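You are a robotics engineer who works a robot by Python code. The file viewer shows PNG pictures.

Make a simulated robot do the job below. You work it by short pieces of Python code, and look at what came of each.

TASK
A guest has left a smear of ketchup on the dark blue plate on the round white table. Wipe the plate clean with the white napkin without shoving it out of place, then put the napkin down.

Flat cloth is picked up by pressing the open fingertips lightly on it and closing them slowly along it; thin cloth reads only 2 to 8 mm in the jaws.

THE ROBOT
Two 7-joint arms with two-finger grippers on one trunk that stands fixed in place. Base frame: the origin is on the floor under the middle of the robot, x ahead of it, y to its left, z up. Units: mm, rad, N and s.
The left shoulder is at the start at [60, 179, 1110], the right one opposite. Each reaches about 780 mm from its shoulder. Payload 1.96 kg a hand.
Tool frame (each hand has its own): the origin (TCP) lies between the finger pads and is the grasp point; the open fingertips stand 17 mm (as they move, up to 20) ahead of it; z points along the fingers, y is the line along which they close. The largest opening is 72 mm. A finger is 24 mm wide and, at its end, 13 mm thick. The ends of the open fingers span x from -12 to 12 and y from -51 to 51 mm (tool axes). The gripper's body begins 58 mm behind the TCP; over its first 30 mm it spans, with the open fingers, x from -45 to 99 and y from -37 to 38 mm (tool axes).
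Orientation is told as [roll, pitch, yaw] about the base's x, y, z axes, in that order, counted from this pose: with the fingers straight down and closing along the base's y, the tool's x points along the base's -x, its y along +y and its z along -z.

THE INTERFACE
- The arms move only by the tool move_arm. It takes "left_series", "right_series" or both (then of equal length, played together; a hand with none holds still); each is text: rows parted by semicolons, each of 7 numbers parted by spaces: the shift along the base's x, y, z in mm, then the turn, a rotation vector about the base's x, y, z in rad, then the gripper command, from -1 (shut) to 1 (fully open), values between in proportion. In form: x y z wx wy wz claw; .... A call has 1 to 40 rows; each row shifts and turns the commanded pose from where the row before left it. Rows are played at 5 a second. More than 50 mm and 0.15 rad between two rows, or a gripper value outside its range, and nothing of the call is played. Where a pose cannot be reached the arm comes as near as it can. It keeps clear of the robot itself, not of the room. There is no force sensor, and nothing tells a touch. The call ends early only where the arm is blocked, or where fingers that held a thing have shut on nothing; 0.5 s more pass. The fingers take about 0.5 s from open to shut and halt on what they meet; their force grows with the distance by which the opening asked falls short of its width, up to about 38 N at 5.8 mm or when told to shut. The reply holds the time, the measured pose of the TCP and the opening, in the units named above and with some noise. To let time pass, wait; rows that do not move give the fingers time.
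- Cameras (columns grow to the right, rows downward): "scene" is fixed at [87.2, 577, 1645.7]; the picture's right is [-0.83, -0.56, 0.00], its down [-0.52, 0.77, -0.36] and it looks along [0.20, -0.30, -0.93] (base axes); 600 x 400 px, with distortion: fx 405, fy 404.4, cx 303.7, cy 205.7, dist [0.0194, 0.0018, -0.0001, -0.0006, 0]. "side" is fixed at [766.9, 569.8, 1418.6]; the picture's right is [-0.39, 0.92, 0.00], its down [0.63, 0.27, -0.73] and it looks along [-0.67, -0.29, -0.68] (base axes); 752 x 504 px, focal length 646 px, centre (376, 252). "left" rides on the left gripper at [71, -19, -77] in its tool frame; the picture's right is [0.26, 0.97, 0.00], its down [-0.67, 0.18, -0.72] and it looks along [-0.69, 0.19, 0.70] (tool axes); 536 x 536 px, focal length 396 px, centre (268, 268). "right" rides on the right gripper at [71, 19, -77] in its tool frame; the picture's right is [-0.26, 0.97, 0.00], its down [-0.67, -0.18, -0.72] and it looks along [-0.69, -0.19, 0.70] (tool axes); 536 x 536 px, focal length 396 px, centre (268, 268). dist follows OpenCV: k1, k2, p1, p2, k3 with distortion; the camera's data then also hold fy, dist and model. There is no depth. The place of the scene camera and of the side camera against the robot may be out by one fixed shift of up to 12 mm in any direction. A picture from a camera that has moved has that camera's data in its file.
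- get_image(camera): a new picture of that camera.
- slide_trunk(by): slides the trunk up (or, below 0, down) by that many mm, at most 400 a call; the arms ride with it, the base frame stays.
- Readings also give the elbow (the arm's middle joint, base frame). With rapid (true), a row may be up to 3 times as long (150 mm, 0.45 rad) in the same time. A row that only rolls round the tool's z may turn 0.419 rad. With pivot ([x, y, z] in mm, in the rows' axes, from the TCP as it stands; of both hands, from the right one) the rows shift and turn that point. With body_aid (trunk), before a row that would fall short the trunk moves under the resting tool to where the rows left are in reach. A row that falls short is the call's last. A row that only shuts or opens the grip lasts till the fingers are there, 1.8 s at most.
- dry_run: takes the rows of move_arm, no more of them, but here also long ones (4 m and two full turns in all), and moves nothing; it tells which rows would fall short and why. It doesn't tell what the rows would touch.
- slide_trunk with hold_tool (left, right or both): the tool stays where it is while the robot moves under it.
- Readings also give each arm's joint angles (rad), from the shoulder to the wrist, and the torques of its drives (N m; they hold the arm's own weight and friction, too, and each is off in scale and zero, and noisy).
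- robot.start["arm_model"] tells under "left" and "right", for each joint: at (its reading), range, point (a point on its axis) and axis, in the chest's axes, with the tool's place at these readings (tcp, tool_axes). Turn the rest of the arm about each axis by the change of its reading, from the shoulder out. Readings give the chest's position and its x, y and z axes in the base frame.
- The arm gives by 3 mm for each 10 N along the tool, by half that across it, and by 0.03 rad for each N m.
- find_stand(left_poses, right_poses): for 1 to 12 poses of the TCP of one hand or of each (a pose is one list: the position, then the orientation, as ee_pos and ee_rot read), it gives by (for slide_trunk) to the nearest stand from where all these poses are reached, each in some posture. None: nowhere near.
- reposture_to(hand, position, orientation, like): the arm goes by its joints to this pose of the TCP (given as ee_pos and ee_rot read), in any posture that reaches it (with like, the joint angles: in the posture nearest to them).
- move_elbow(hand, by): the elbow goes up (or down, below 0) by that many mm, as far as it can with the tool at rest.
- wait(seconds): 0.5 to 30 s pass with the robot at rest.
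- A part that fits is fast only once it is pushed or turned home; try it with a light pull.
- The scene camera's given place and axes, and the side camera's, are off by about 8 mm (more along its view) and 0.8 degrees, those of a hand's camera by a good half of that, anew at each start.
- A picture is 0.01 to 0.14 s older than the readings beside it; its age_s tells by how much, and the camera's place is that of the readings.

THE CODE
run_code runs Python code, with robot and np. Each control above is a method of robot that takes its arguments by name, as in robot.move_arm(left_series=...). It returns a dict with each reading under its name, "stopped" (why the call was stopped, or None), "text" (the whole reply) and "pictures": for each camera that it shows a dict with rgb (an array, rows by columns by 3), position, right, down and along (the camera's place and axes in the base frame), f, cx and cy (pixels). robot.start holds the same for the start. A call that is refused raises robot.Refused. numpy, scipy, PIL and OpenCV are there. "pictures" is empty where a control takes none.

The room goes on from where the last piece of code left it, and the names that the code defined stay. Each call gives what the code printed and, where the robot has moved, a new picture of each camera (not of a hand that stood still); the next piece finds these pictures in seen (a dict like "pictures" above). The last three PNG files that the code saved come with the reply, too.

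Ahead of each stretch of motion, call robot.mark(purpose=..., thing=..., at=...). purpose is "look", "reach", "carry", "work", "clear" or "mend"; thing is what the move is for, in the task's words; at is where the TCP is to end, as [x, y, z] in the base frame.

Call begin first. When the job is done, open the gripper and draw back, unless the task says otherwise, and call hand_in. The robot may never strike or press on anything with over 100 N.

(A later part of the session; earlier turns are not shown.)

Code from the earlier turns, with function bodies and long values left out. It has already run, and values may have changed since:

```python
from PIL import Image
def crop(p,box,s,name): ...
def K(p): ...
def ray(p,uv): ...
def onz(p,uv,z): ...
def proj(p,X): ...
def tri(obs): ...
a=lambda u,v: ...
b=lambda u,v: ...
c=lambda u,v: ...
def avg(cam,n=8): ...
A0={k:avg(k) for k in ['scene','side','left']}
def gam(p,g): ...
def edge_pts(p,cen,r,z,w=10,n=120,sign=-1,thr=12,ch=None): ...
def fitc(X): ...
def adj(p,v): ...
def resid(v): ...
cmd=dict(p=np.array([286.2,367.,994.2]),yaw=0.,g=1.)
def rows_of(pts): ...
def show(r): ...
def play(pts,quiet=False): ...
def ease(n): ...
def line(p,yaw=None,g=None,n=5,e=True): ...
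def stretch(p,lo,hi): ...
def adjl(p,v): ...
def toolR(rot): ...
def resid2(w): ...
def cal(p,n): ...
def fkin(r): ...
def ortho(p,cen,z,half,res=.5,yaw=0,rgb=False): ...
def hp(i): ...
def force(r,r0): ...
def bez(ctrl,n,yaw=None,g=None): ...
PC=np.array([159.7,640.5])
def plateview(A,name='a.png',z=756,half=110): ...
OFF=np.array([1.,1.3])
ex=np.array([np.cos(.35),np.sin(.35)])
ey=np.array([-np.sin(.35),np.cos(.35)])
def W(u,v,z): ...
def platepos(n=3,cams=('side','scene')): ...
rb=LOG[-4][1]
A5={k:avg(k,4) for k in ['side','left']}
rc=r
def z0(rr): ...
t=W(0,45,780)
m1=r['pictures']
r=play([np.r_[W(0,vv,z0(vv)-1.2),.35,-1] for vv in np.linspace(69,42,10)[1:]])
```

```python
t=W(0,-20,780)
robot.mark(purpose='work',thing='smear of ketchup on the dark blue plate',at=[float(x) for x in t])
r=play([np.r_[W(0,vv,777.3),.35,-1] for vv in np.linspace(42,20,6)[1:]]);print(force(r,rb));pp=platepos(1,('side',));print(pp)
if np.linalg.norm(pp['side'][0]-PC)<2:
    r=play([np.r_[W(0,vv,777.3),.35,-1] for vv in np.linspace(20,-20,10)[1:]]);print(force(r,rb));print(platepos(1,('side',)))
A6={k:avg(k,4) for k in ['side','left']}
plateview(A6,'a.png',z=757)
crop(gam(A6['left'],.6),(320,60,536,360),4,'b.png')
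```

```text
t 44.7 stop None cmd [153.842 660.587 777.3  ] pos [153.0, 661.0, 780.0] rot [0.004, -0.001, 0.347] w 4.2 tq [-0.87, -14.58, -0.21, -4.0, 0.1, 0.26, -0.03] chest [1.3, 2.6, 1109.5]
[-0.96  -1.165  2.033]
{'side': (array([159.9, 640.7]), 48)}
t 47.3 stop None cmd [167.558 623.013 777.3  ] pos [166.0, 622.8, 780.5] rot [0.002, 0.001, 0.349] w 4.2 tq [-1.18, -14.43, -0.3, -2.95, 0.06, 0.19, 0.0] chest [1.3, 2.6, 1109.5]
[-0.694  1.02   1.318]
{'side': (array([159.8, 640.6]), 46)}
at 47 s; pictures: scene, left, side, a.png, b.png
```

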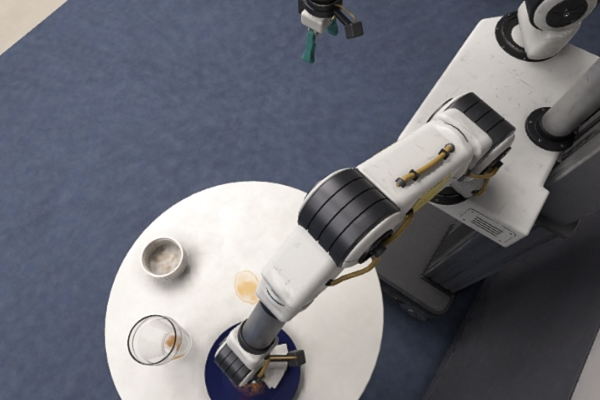

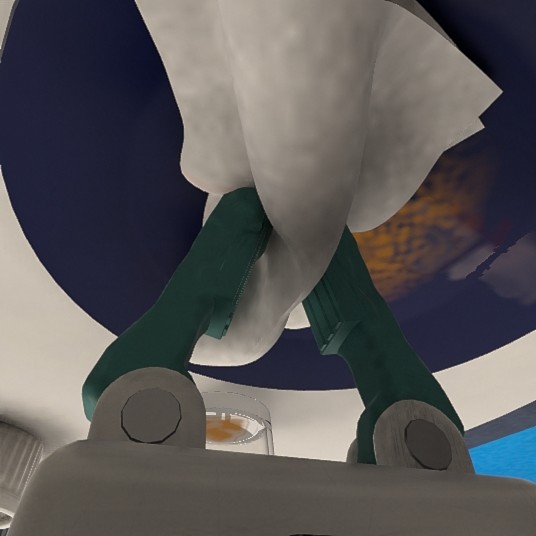

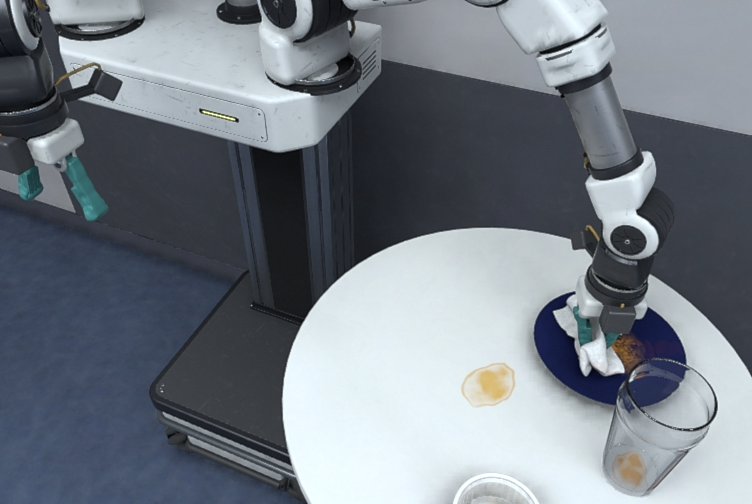

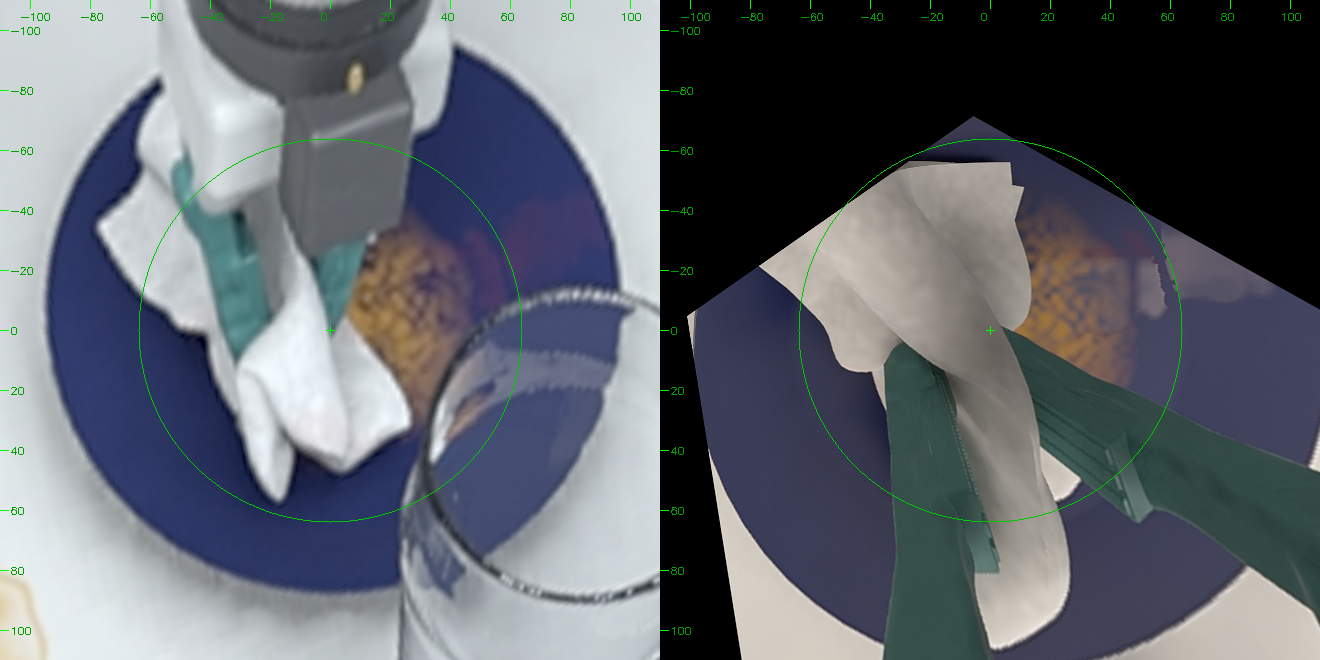

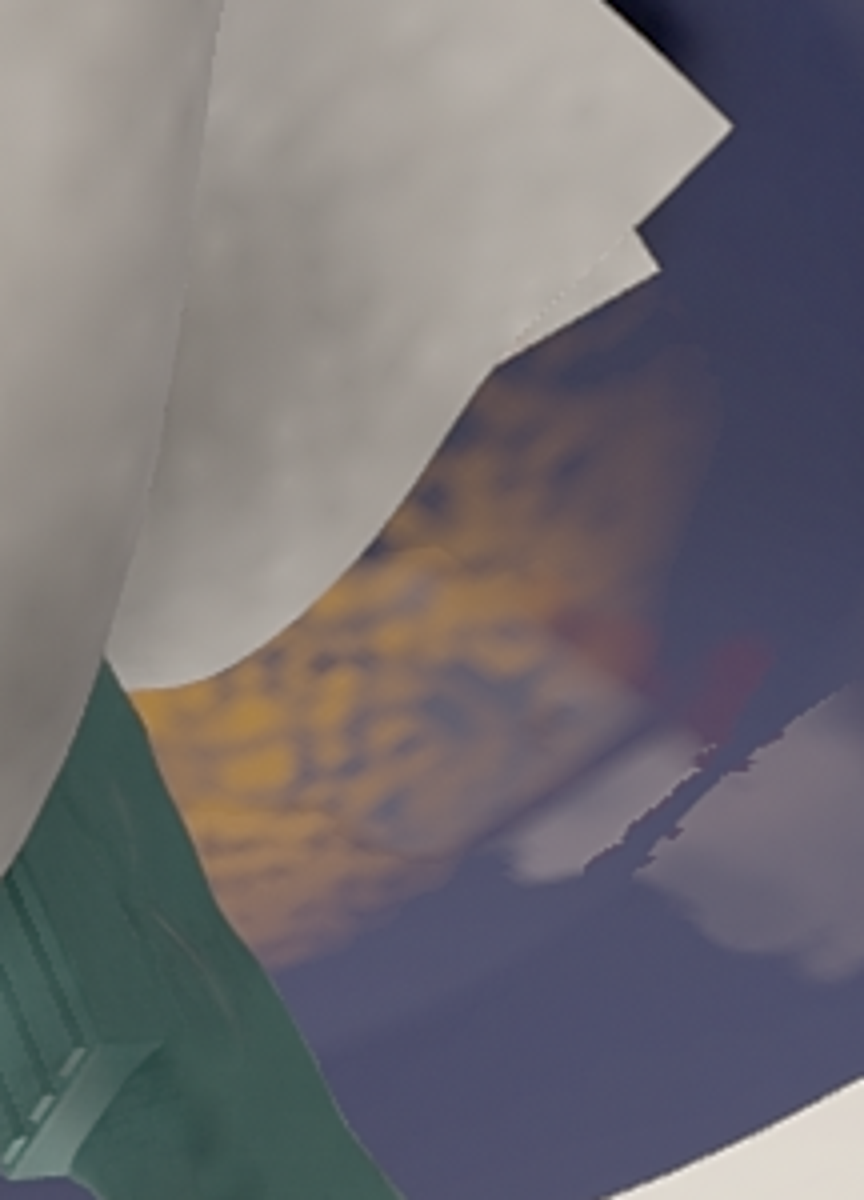

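```python
t=W(0,20,780)
robot.mark(purpose='work',thing='smear of ketchup on the dark blue plate',at=[float(x) for x in t])
def arc(a0,a1,n,ru,rv,z,cu=0,cv=0): return [np.r_[W(cu+ru*np.sin(t),cv-rv*np.cos(t),z),.35,-1] for t in np.linspace(a0,a1,n+1)[1:]]
r=play(arc(0,np.pi,8,16,20,776.3));print(force(r,rb));pp=platepos(1,('side',));print(pp)
if np.linalg.norm(pp['side'][0]-PC)<2:
    r=play(arc(np.pi,5*np.pi,28,16,20,776.3));print(force(r,rb));print(platepos(1,('side',)))
```

```text
t 49.3 stop None cmd [153.842 660.587 776.3  ] pos [154.1, 661.2, 781.2] rot [0.002, -0.003, 0.348] w 4.2 tq [-0.41, -14.64, -1.24, -3.95, -0.15, 0.1, -0.02] chest [1.0, 1.5, 1110.4]
[ 0.513 -1.608  2.047]
{'side': (array([159.8, 640.7]), 47)}
t 55.8 stop None cmd [153.842 660.587 776.3  ] pos [155.2, 659.4, 780.6] rot [0.002, -0.003, 0.348] w 4.2 tq [-0.33, -15.32, -1.19, -3.48, -0.15, 0.08, -0.03] chest [1.1, 1.6, 1110.4]
[ 0.883  0.176 -0.31 ]
{'side': (array([159.8, 640.7]), 48)}
at 56 s; pictures: scene, left, side
```

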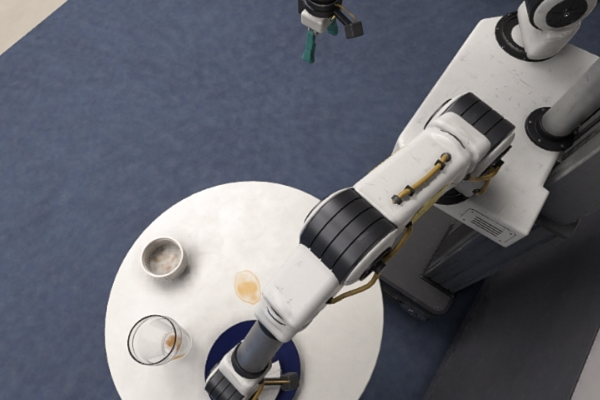

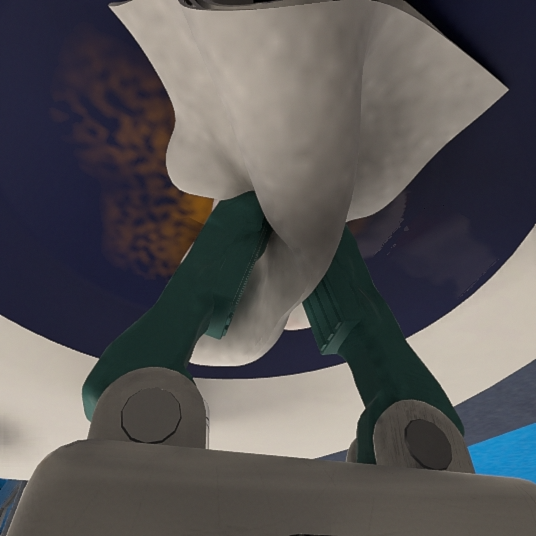

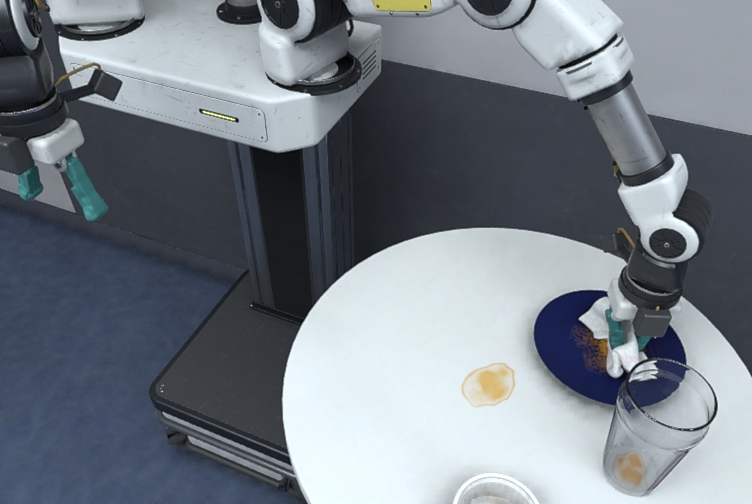

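```python
t=W(0,80,790)
robot.mark(purpose='work',thing='smear of ketchup on the dark blue plate',at=[float(x) for x in t])
def zz(u,vv,extra=0):
    rr=np.hypot(u,vv);return z0(rr)-np.interp(rr,[50,70,82],[2.7+extra,1.8+extra/2,0.9])
def pt(u,vv,extra=0): return np.r_[W(u,vv,zz(u,vv,extra)),.35,-1]
n=40
r=play([pt(-13*np.sin(2*np.pi*i/8),20+60*i/n) for i in range(1,n+1)]);print(force(r,rc));print(platepos(1,('side',)))
A7={k:avg(k,8) for k in ['side','left']}
plateview(A7,'a.png',z=757)
def compare(A,name='b.png'):
    o0=ortho(cal(A0['side'],'side'),PC,757,(110,110),res=1/3,rgb=True);o1=ortho(cal(A['side'],'side'),PC,757,(110,110),res=1/3,rgb=True)
    ref=(slice(150,300),slice(110,160));g=o0[ref].mean((0,1))/o1[ref].mean((0,1));print('gain',g)
    o1=o1*g.mean()
    d=(128+4*(o1-o0)).clip(0,255);red=(128+8*((o1[...,0]-o1[...,1])-(o0[...,0]-o0[...,1]))).clip(0,255)
    Image.fromarray(np.hstack([d,np.dstack([red]*3)]).astype(np.uint8)).save(name)
    for u,vv in [(0,-35),(0,-22),(20,0),(-20,0),(0,22),(0,35),(0,55),(0,72),(0,82),(0,90)]:
        c_=((u*ex+vv*ey+110)*3).astype(int);s=(slice(c_[0]-12,c_[0]+12),slice(c_[1]-12,c_[1]+12));print((u,vv),o0[s].mean((0,1)).round(1),o1[s].mean((0,1)).round(1))
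compare(A7)
```

```text
t 64.3 stop None cmd [133.268 716.95  787.44 ] pos [132.7, 716.9, 789.4] rot [0.002, -0.003, 0.348] w 4.2 tq [-0.69, -17.63, -0.8, -5.61, -0.1, 0.14, 0.01] chest [0.8, 2.0, 1110.4]
[ 0.191 -1.102  0.642]
{'side': (array([158.8, 644.9]), 45)}
gain [0.996 1.    1.   ]
(0, -35) [43.6 42.4 79.6] [32.  36.  78.9]
(0, -22) [63.1 50.7 76.5] [53.5 46.9 77.9]
(20, 0) [136.   98.3  65. ] [138.5 100.3  65.2]
(-20, 0) [145.4 105.6  65.8] [136.6  99.2  66. ]
(0, 22) [138.5 100.5  67.6] [105.   77.3  61.9]
(0, 35) [78.9 61.7 76.6] [76.  58.  61.5]
(0, 55) [26.7 34.6 80. ] [27.5 26.  49.1]
(0, 72) [25.8 34.3 80.4] [175.9 178.  183.1]
(0, 82) [25.9 34.5 80.4] [225.2 224.5 230.2]
(0, 90) [25.8 34.4 80.4] [229.4 229.4 236. ]
at 65 s; pictures: scene, left, side, a.png, b.png
```

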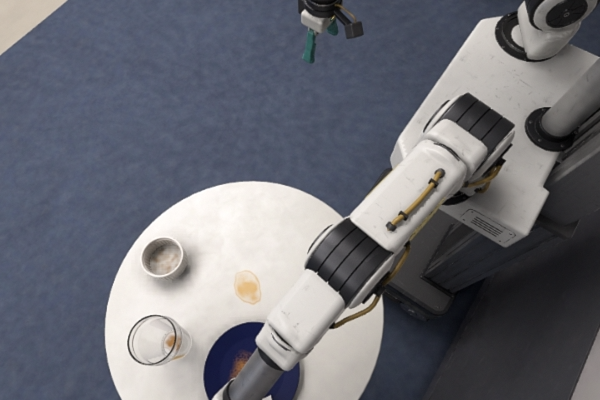

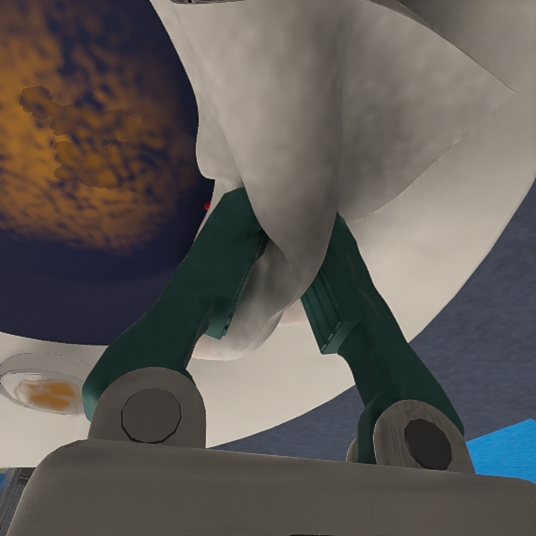

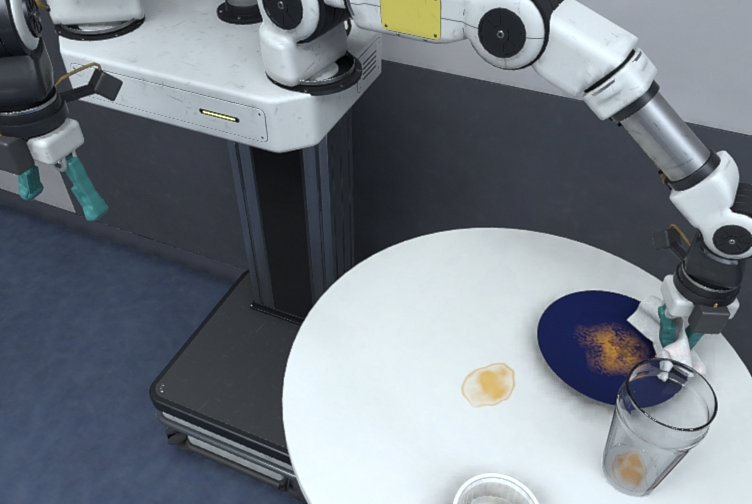

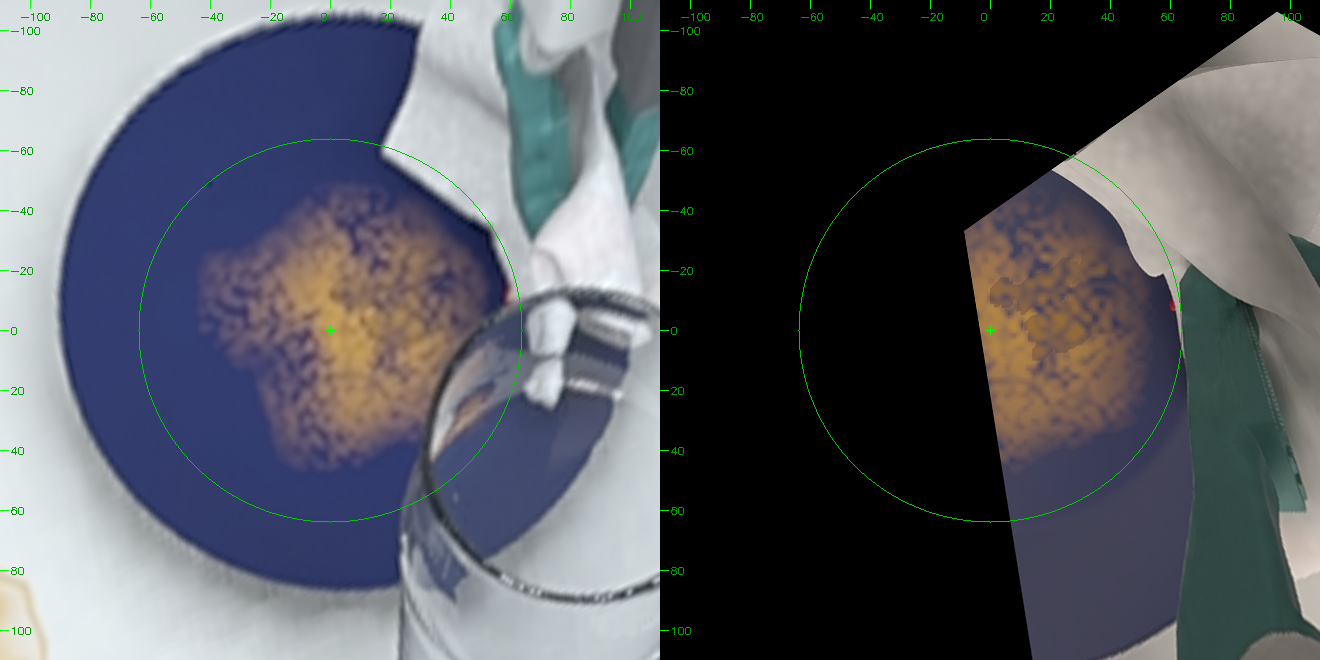

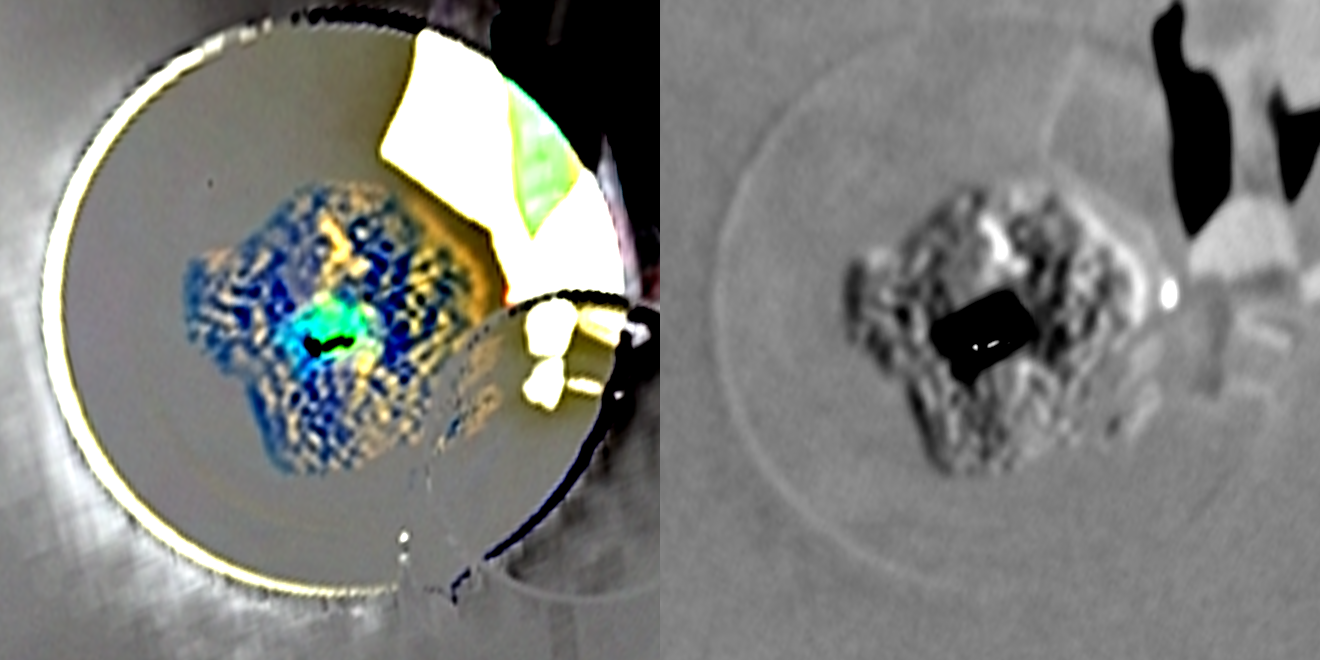

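```python
PC0=np.array([159.7,640.5])
def compare(A,name='b.png',k='side'):
    o0=ortho(cal(A0[k],k),PC0,757,(110,110),res=1/3,rgb=True)
    from scipy.optimize import minimize
    p1=cal(A[k],k);b0=ortho(cal(A0[k],k),PC0,757,(40,32),res=1,rgb=True);b0=b0[...,1]-b0[...,2]
    msk=np.ones(b0.shape,bool);msk[24:56,14:50]=False
    def f(x):
        b1=ortho(p1,x[:2],757,(40,32),res=1,yaw=x[2]/50,rgb=True);b1=b1[...,1]-b1[...,2];return -np.corrcoef(b0[msk],b1[msk])[0,1]
    s=minimize(f,[158.8,644.9,0],method='Powell');print('plate pose',s.x[:2],np.degrees(s.x[2]/50),s.fun)
    o1=ortho(p1,s.x[:2],757,(110,110),res=1/3,yaw=s.x[2]/50,rgb=True)
    ref=(slice(150,300),slice(110,160));g=o0[ref].mean((0,1))/o1[ref].mean((0,1));print('gain',g)
    o1=o1*g.mean()
    d=(128+4*(o1-o0)).clip(0,255);red=(128+8*((o1[...,0]-o1[...,1])-(o0[...,0]-o0[...,1]))).clip(0,255)
    Image.fromarray(np.hstack([d,np.dstack([red]*3)]).astype(np.uint8)).save(name)
    for u,vv in [(0,-35),(0,-22),(20,0),(-20,0),(0,22),(0,35),(0,55),(0,72),(0,82),(0,90)]:
        c_=((u*ex+vv*ey+110)*3).astype(int);s=(slice(c_[0]-12,c_[0]+12),slice(c_[1]-12,c_[1]+12));print((u,vv),o0[s].mean((0,1)).round(1),o1[s].mean((0,1)).round(1))
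compare(A7)
crop(gam(A7['left'],.6),(0,40,260,280),4,'c.png')
```

```text
plate pose [158.79  644.699] -2.7031692404166745 -0.9877227861376568
gain [0.999 1.    1.   ]
(0, -35) [43.6 42.4 79.6] [44.5 42.6 79.6]
(0, -22) [63.1 50.7 76.5] [62.4 51.9 76.9]
(20, 0) [136.   98.3  65. ] [136.4  98.6  64. ]
(-20, 0) [145.4 105.6  65.8] [144.1 104.6  65.2]
(0, 22) [138.5 100.5  67.6] [110.8  81.5  60.7]
(0, 35) [78.9 61.7 76.6] [61.7 48.9 62.3]
(0, 55) [26.7 34.6 80. ] [39.8 39.9 60.4]
(0, 72) [25.8 34.3 80.4] [185.9 185.2 190.8]
(0, 82) [25.9 34.5 80.4] [229.  228.8 235.1]
(0, 90) [25.8 34.4 80.4] [225.  225.1 232.2]
at 65 s; pictures: b.png, c.png
```

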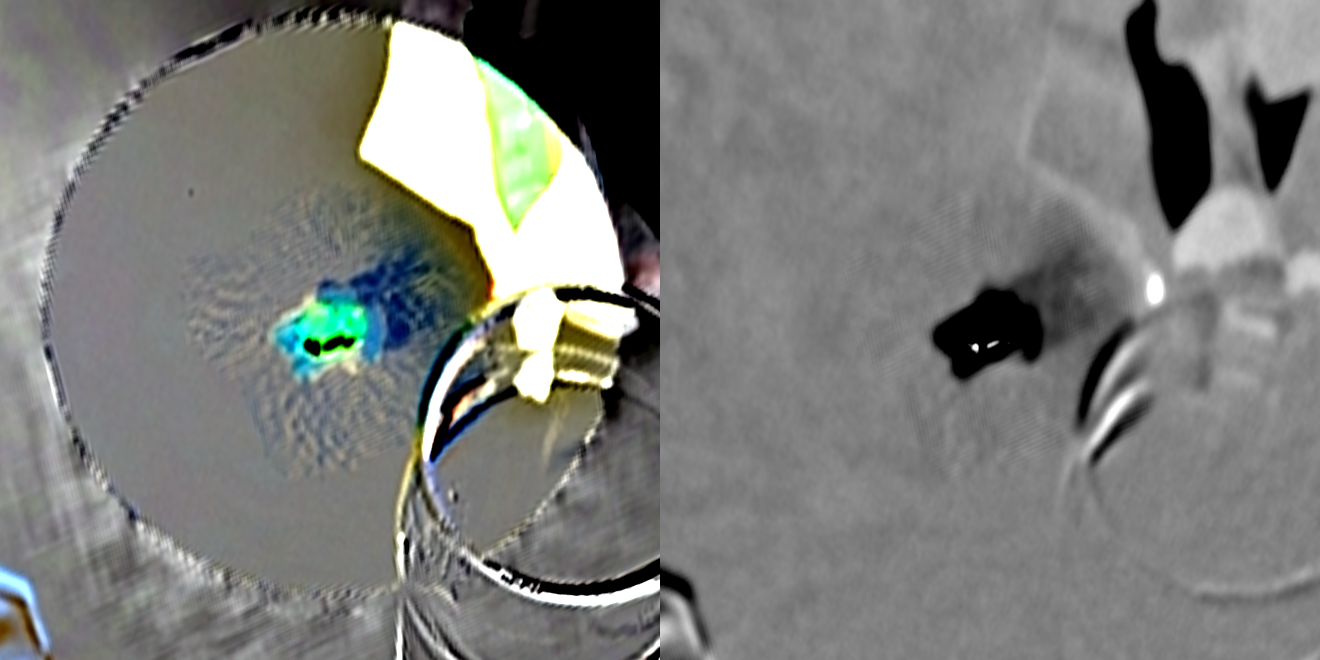

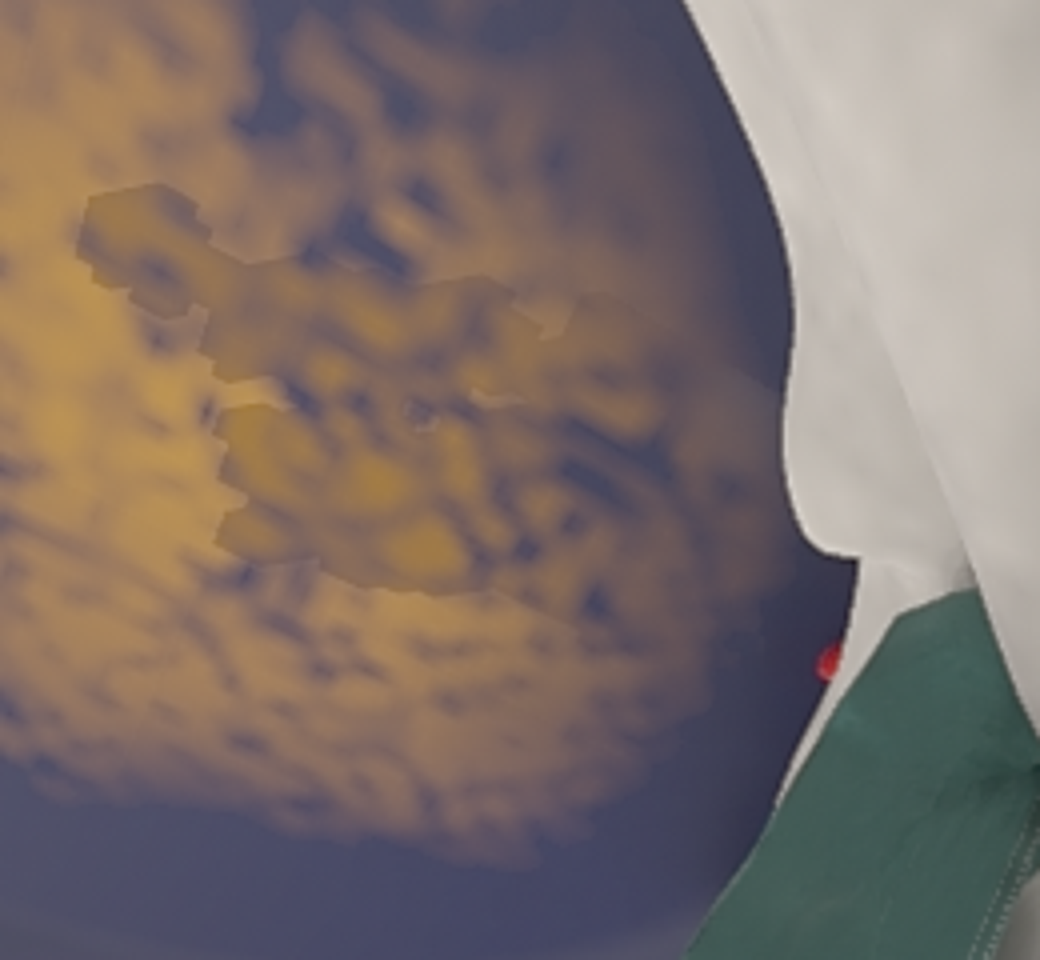

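```python
PC=np.array([158.8,644.8])
def zz(u,vv,extra=0):
    rr=np.hypot(u,vv);return z0(rr)-np.interp(rr,[48,62,82],[2.7+extra,1.6+extra/2,1.0])
t=W(0,-25,780)
robot.mark(purpose='work',thing='smear of ketchup on the dark blue plate',at=[float(x) for x in t])
def chunk(pts,tol=2.5):
    r=play(pts);pp=platepos(1,('side',))['side'][0];print('   plate',pp);return np.linalg.norm(pp-PC)<tol
first=[np.r_[W(-5,80,z0(80)+.5),.35,-1],np.r_[W(-12,82,z0(83)),.35,-1]]
ok=chunk(first+[pt(-12*np.cos(2*np.pi*i/8),82-14*i/16) for i in range(1,17)])
if ok: ok=chunk([pt(-12*np.cos(2*np.pi*i/8),68-18*i/20) for i in range(1,21)])
if ok: ok=chunk([pt(13*np.cos(2*np.pi*i/8),50-42*i/34) for i in range(1,35)]+[pt(0,vv) for vv in [0,-9,-18,-25]])
A8={k:avg(k,8) for k in ['side','left']}
crop(gam(A8['left'],.6),(320,60,536,360),4,'a.png')
crop(gam(A8['side'],.6),(560,280,710,400),7,'b.png')
```

```text
t 68.9 stop None cmd [125.21  705.863 783.105] pos [124.7, 705.7, 786.0] rot [0.003, 0.002, 0.349] w 4.2 tq [-0.98, -17.04, -0.34, -5.33, -0.06, 0.12, 0.02] chest [0.9, 2.0, 1110.0]
   plate [158.6 645.1]
t 73.6 stop None cmd [153.928 697.183 776.569] pos [151.5, 696.4, 779.8] rot [0.004, 0.004, 0.349] w 4.2 tq [-0.87, -16.09, 0.44, -4.11, 0.15, 0.12, -0.06] chest [0.9, 1.7, 1110.0]
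   plate [155.4 640.4]
at 74 s; pictures: scene, left, side, a.png, b.png
```

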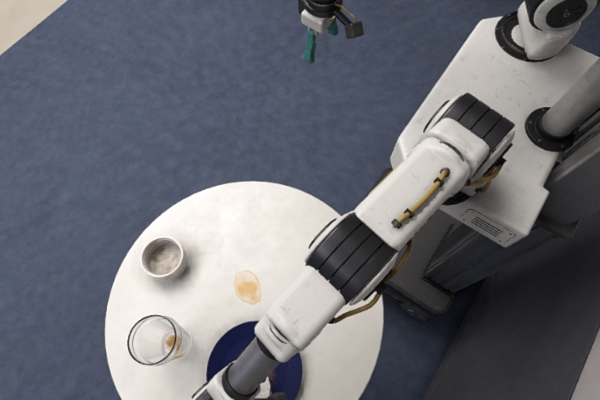

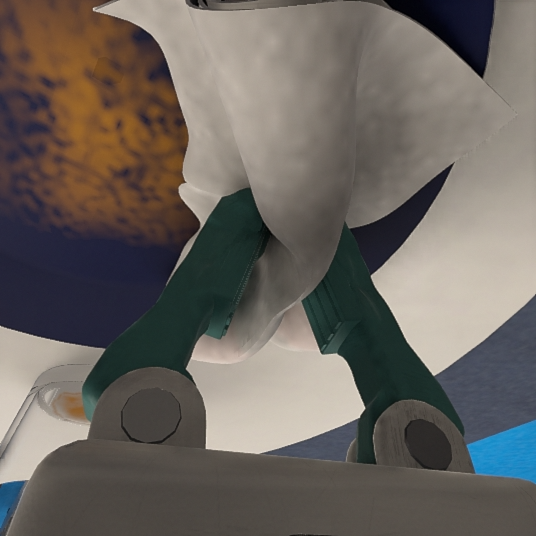

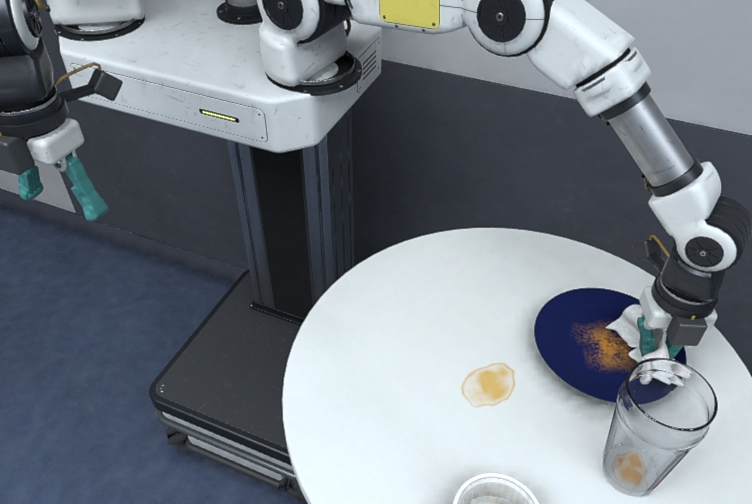

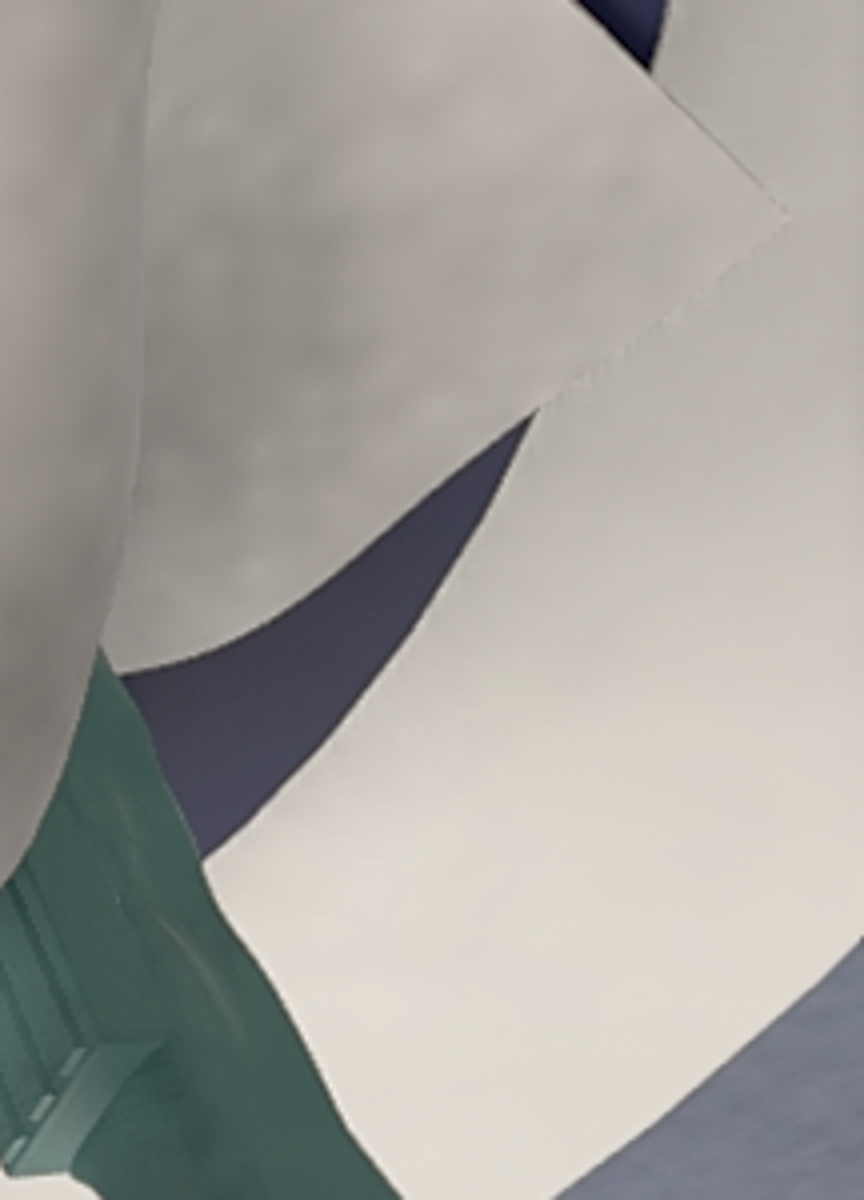

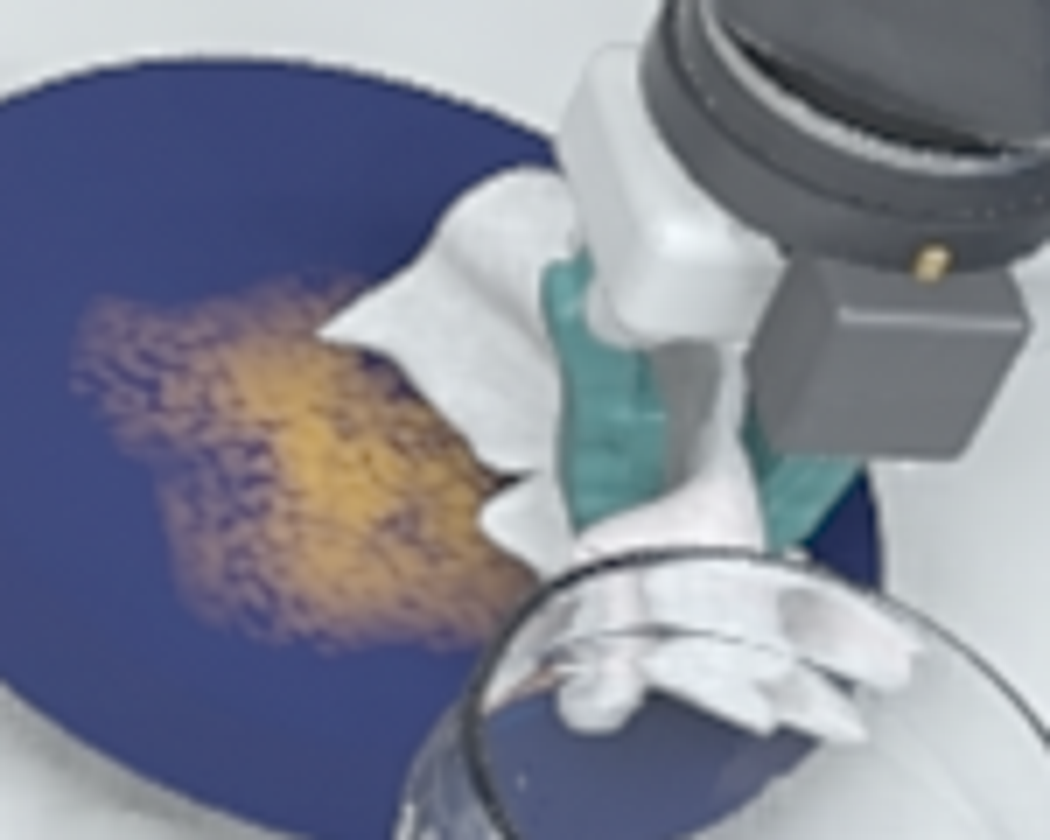

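```python
PC=np.array([155.4,640.4])
cur=np.array([ex,ey])@(cmd['p'][:2]-PC-OFF);print(cur)
t=W(0,-25,780)
robot.mark(purpose='work',thing='smear of ketchup on the dark blue plate',at=[float(x) for x in t])
def pf(u,vv,z): return np.r_[W(u,vv,z),.35,-1]
ok=chunk([pf(16,52,778.4)]+[pf(12*np.cos(2*np.pi*i/8),50-1.5*i,778.0) for i in range(1,9)])
if ok: ok=chunk([pf(12*np.cos(2*np.pi*i/8),38-2*i,777.5) for i in range(1,19)]+[pf(0,vv,777.5) for vv in [-6,-16,-25]])
A8={k:avg(k,8) for k in ['side','left']}
crop(gam(A8['left'],.6),(320,60,536,360),4,'a.png')
crop(gam(A8['side'],.6),(560,280,710,400),7,'b.png')
```

```text
[16.703 52.967]
t 76.2 stop None cmd [154.642 681.511 778.   ] pos [154.4, 682.2, 780.1] rot [0.003, 0.004, 0.349] w 4.2 tq [-1.55, -15.38, 0.49, -4.37, 0.17, 0.07, 0.0] chest [0.8, 1.6, 1110.0]
   plate [149.6 630.8]
at 76 s; pictures: scene, left, side, a.png, b.png
```

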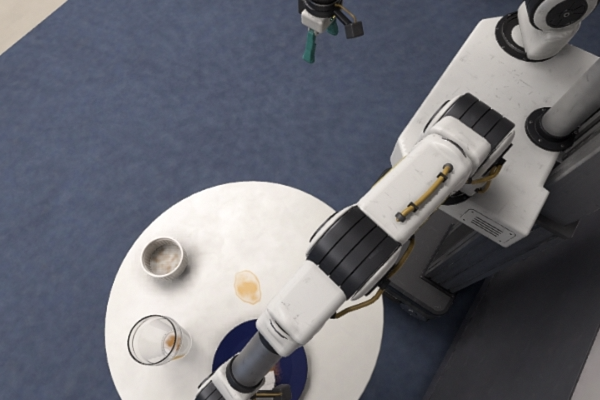

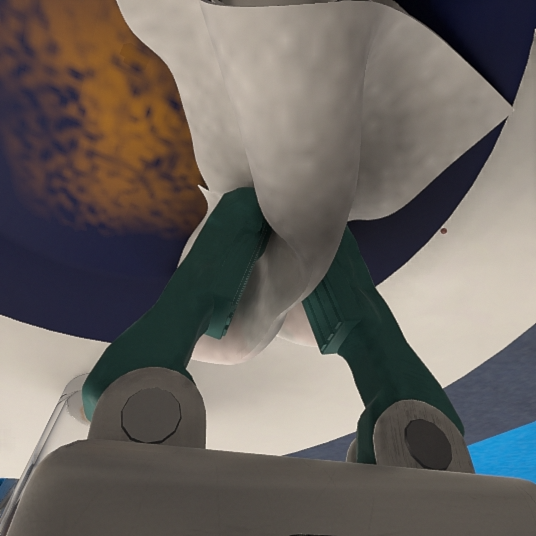

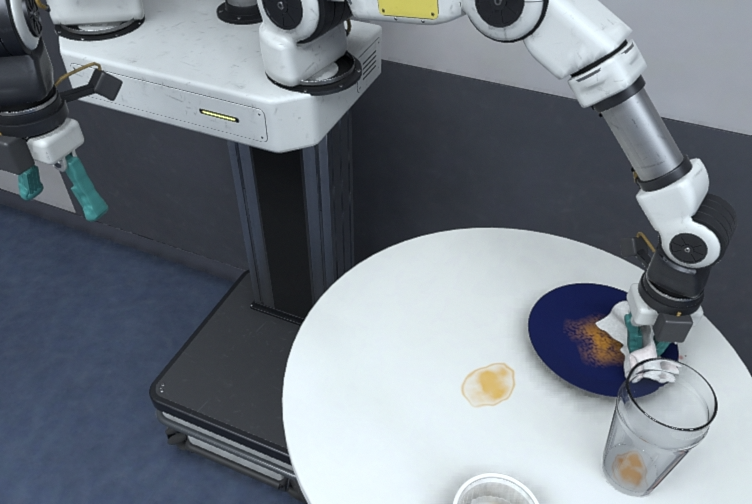

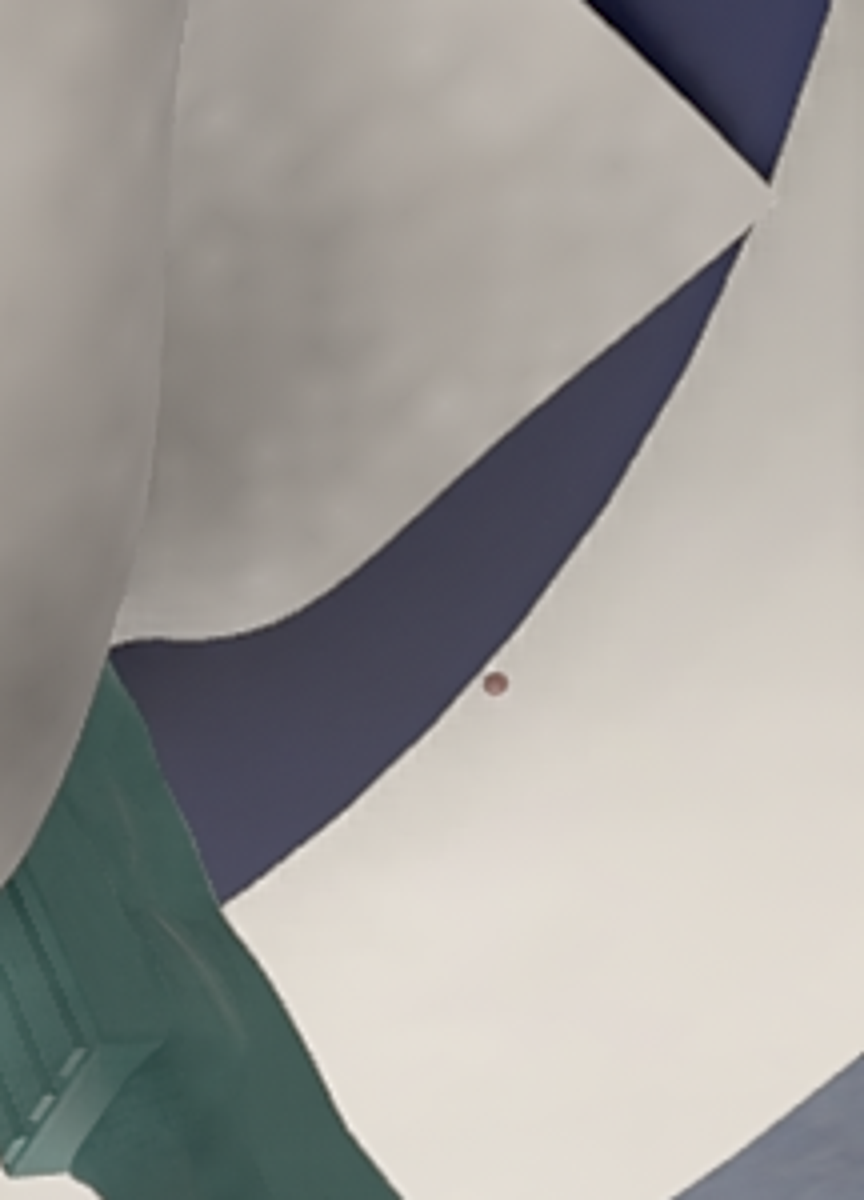

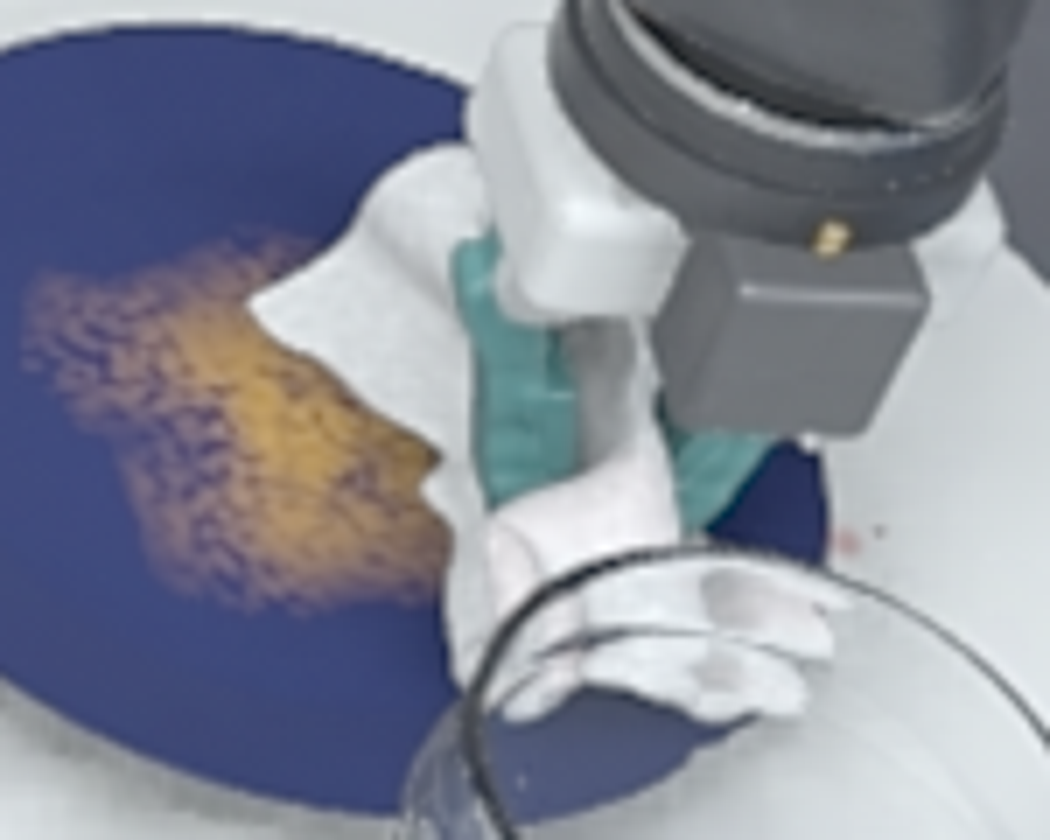

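```python
PC=np.array([149.6,630.8])
t=W(0,0,812)
robot.mark(purpose='mend',thing='dark blue plate',at=[float(t[0]),float(t[1]),780])
p=cmd['p'].copy()
r=play(bez([p+[0,0,25],p+[0,0,42],t],7))
print(platepos(2))
A9={k:avg(k,8) for k in ['side','left']}
crop(gam(A9['left'],.6),(300,0,536,330),4,'a.png')
crop(gam(A9['side'],.6),(520,270,710,410),7,'b.png')
```

```text
t 78.1 stop None cmd [150.6 632.1 812. ] pos [150.3, 633.5, 814.9] rot [0.003, 0.002, 0.349] w 4.2 tq [-0.7, -15.32, -0.01, -4.73, 0.0, 0.15, -0.01] chest [1.0, 1.9, 1110.0]
{'side': (array([149.7, 630.7]), 47), 'scene': (array([149.6, 630.3]), 36)}
at 78 s; pictures: scene, left, side, a.png, b.png
```

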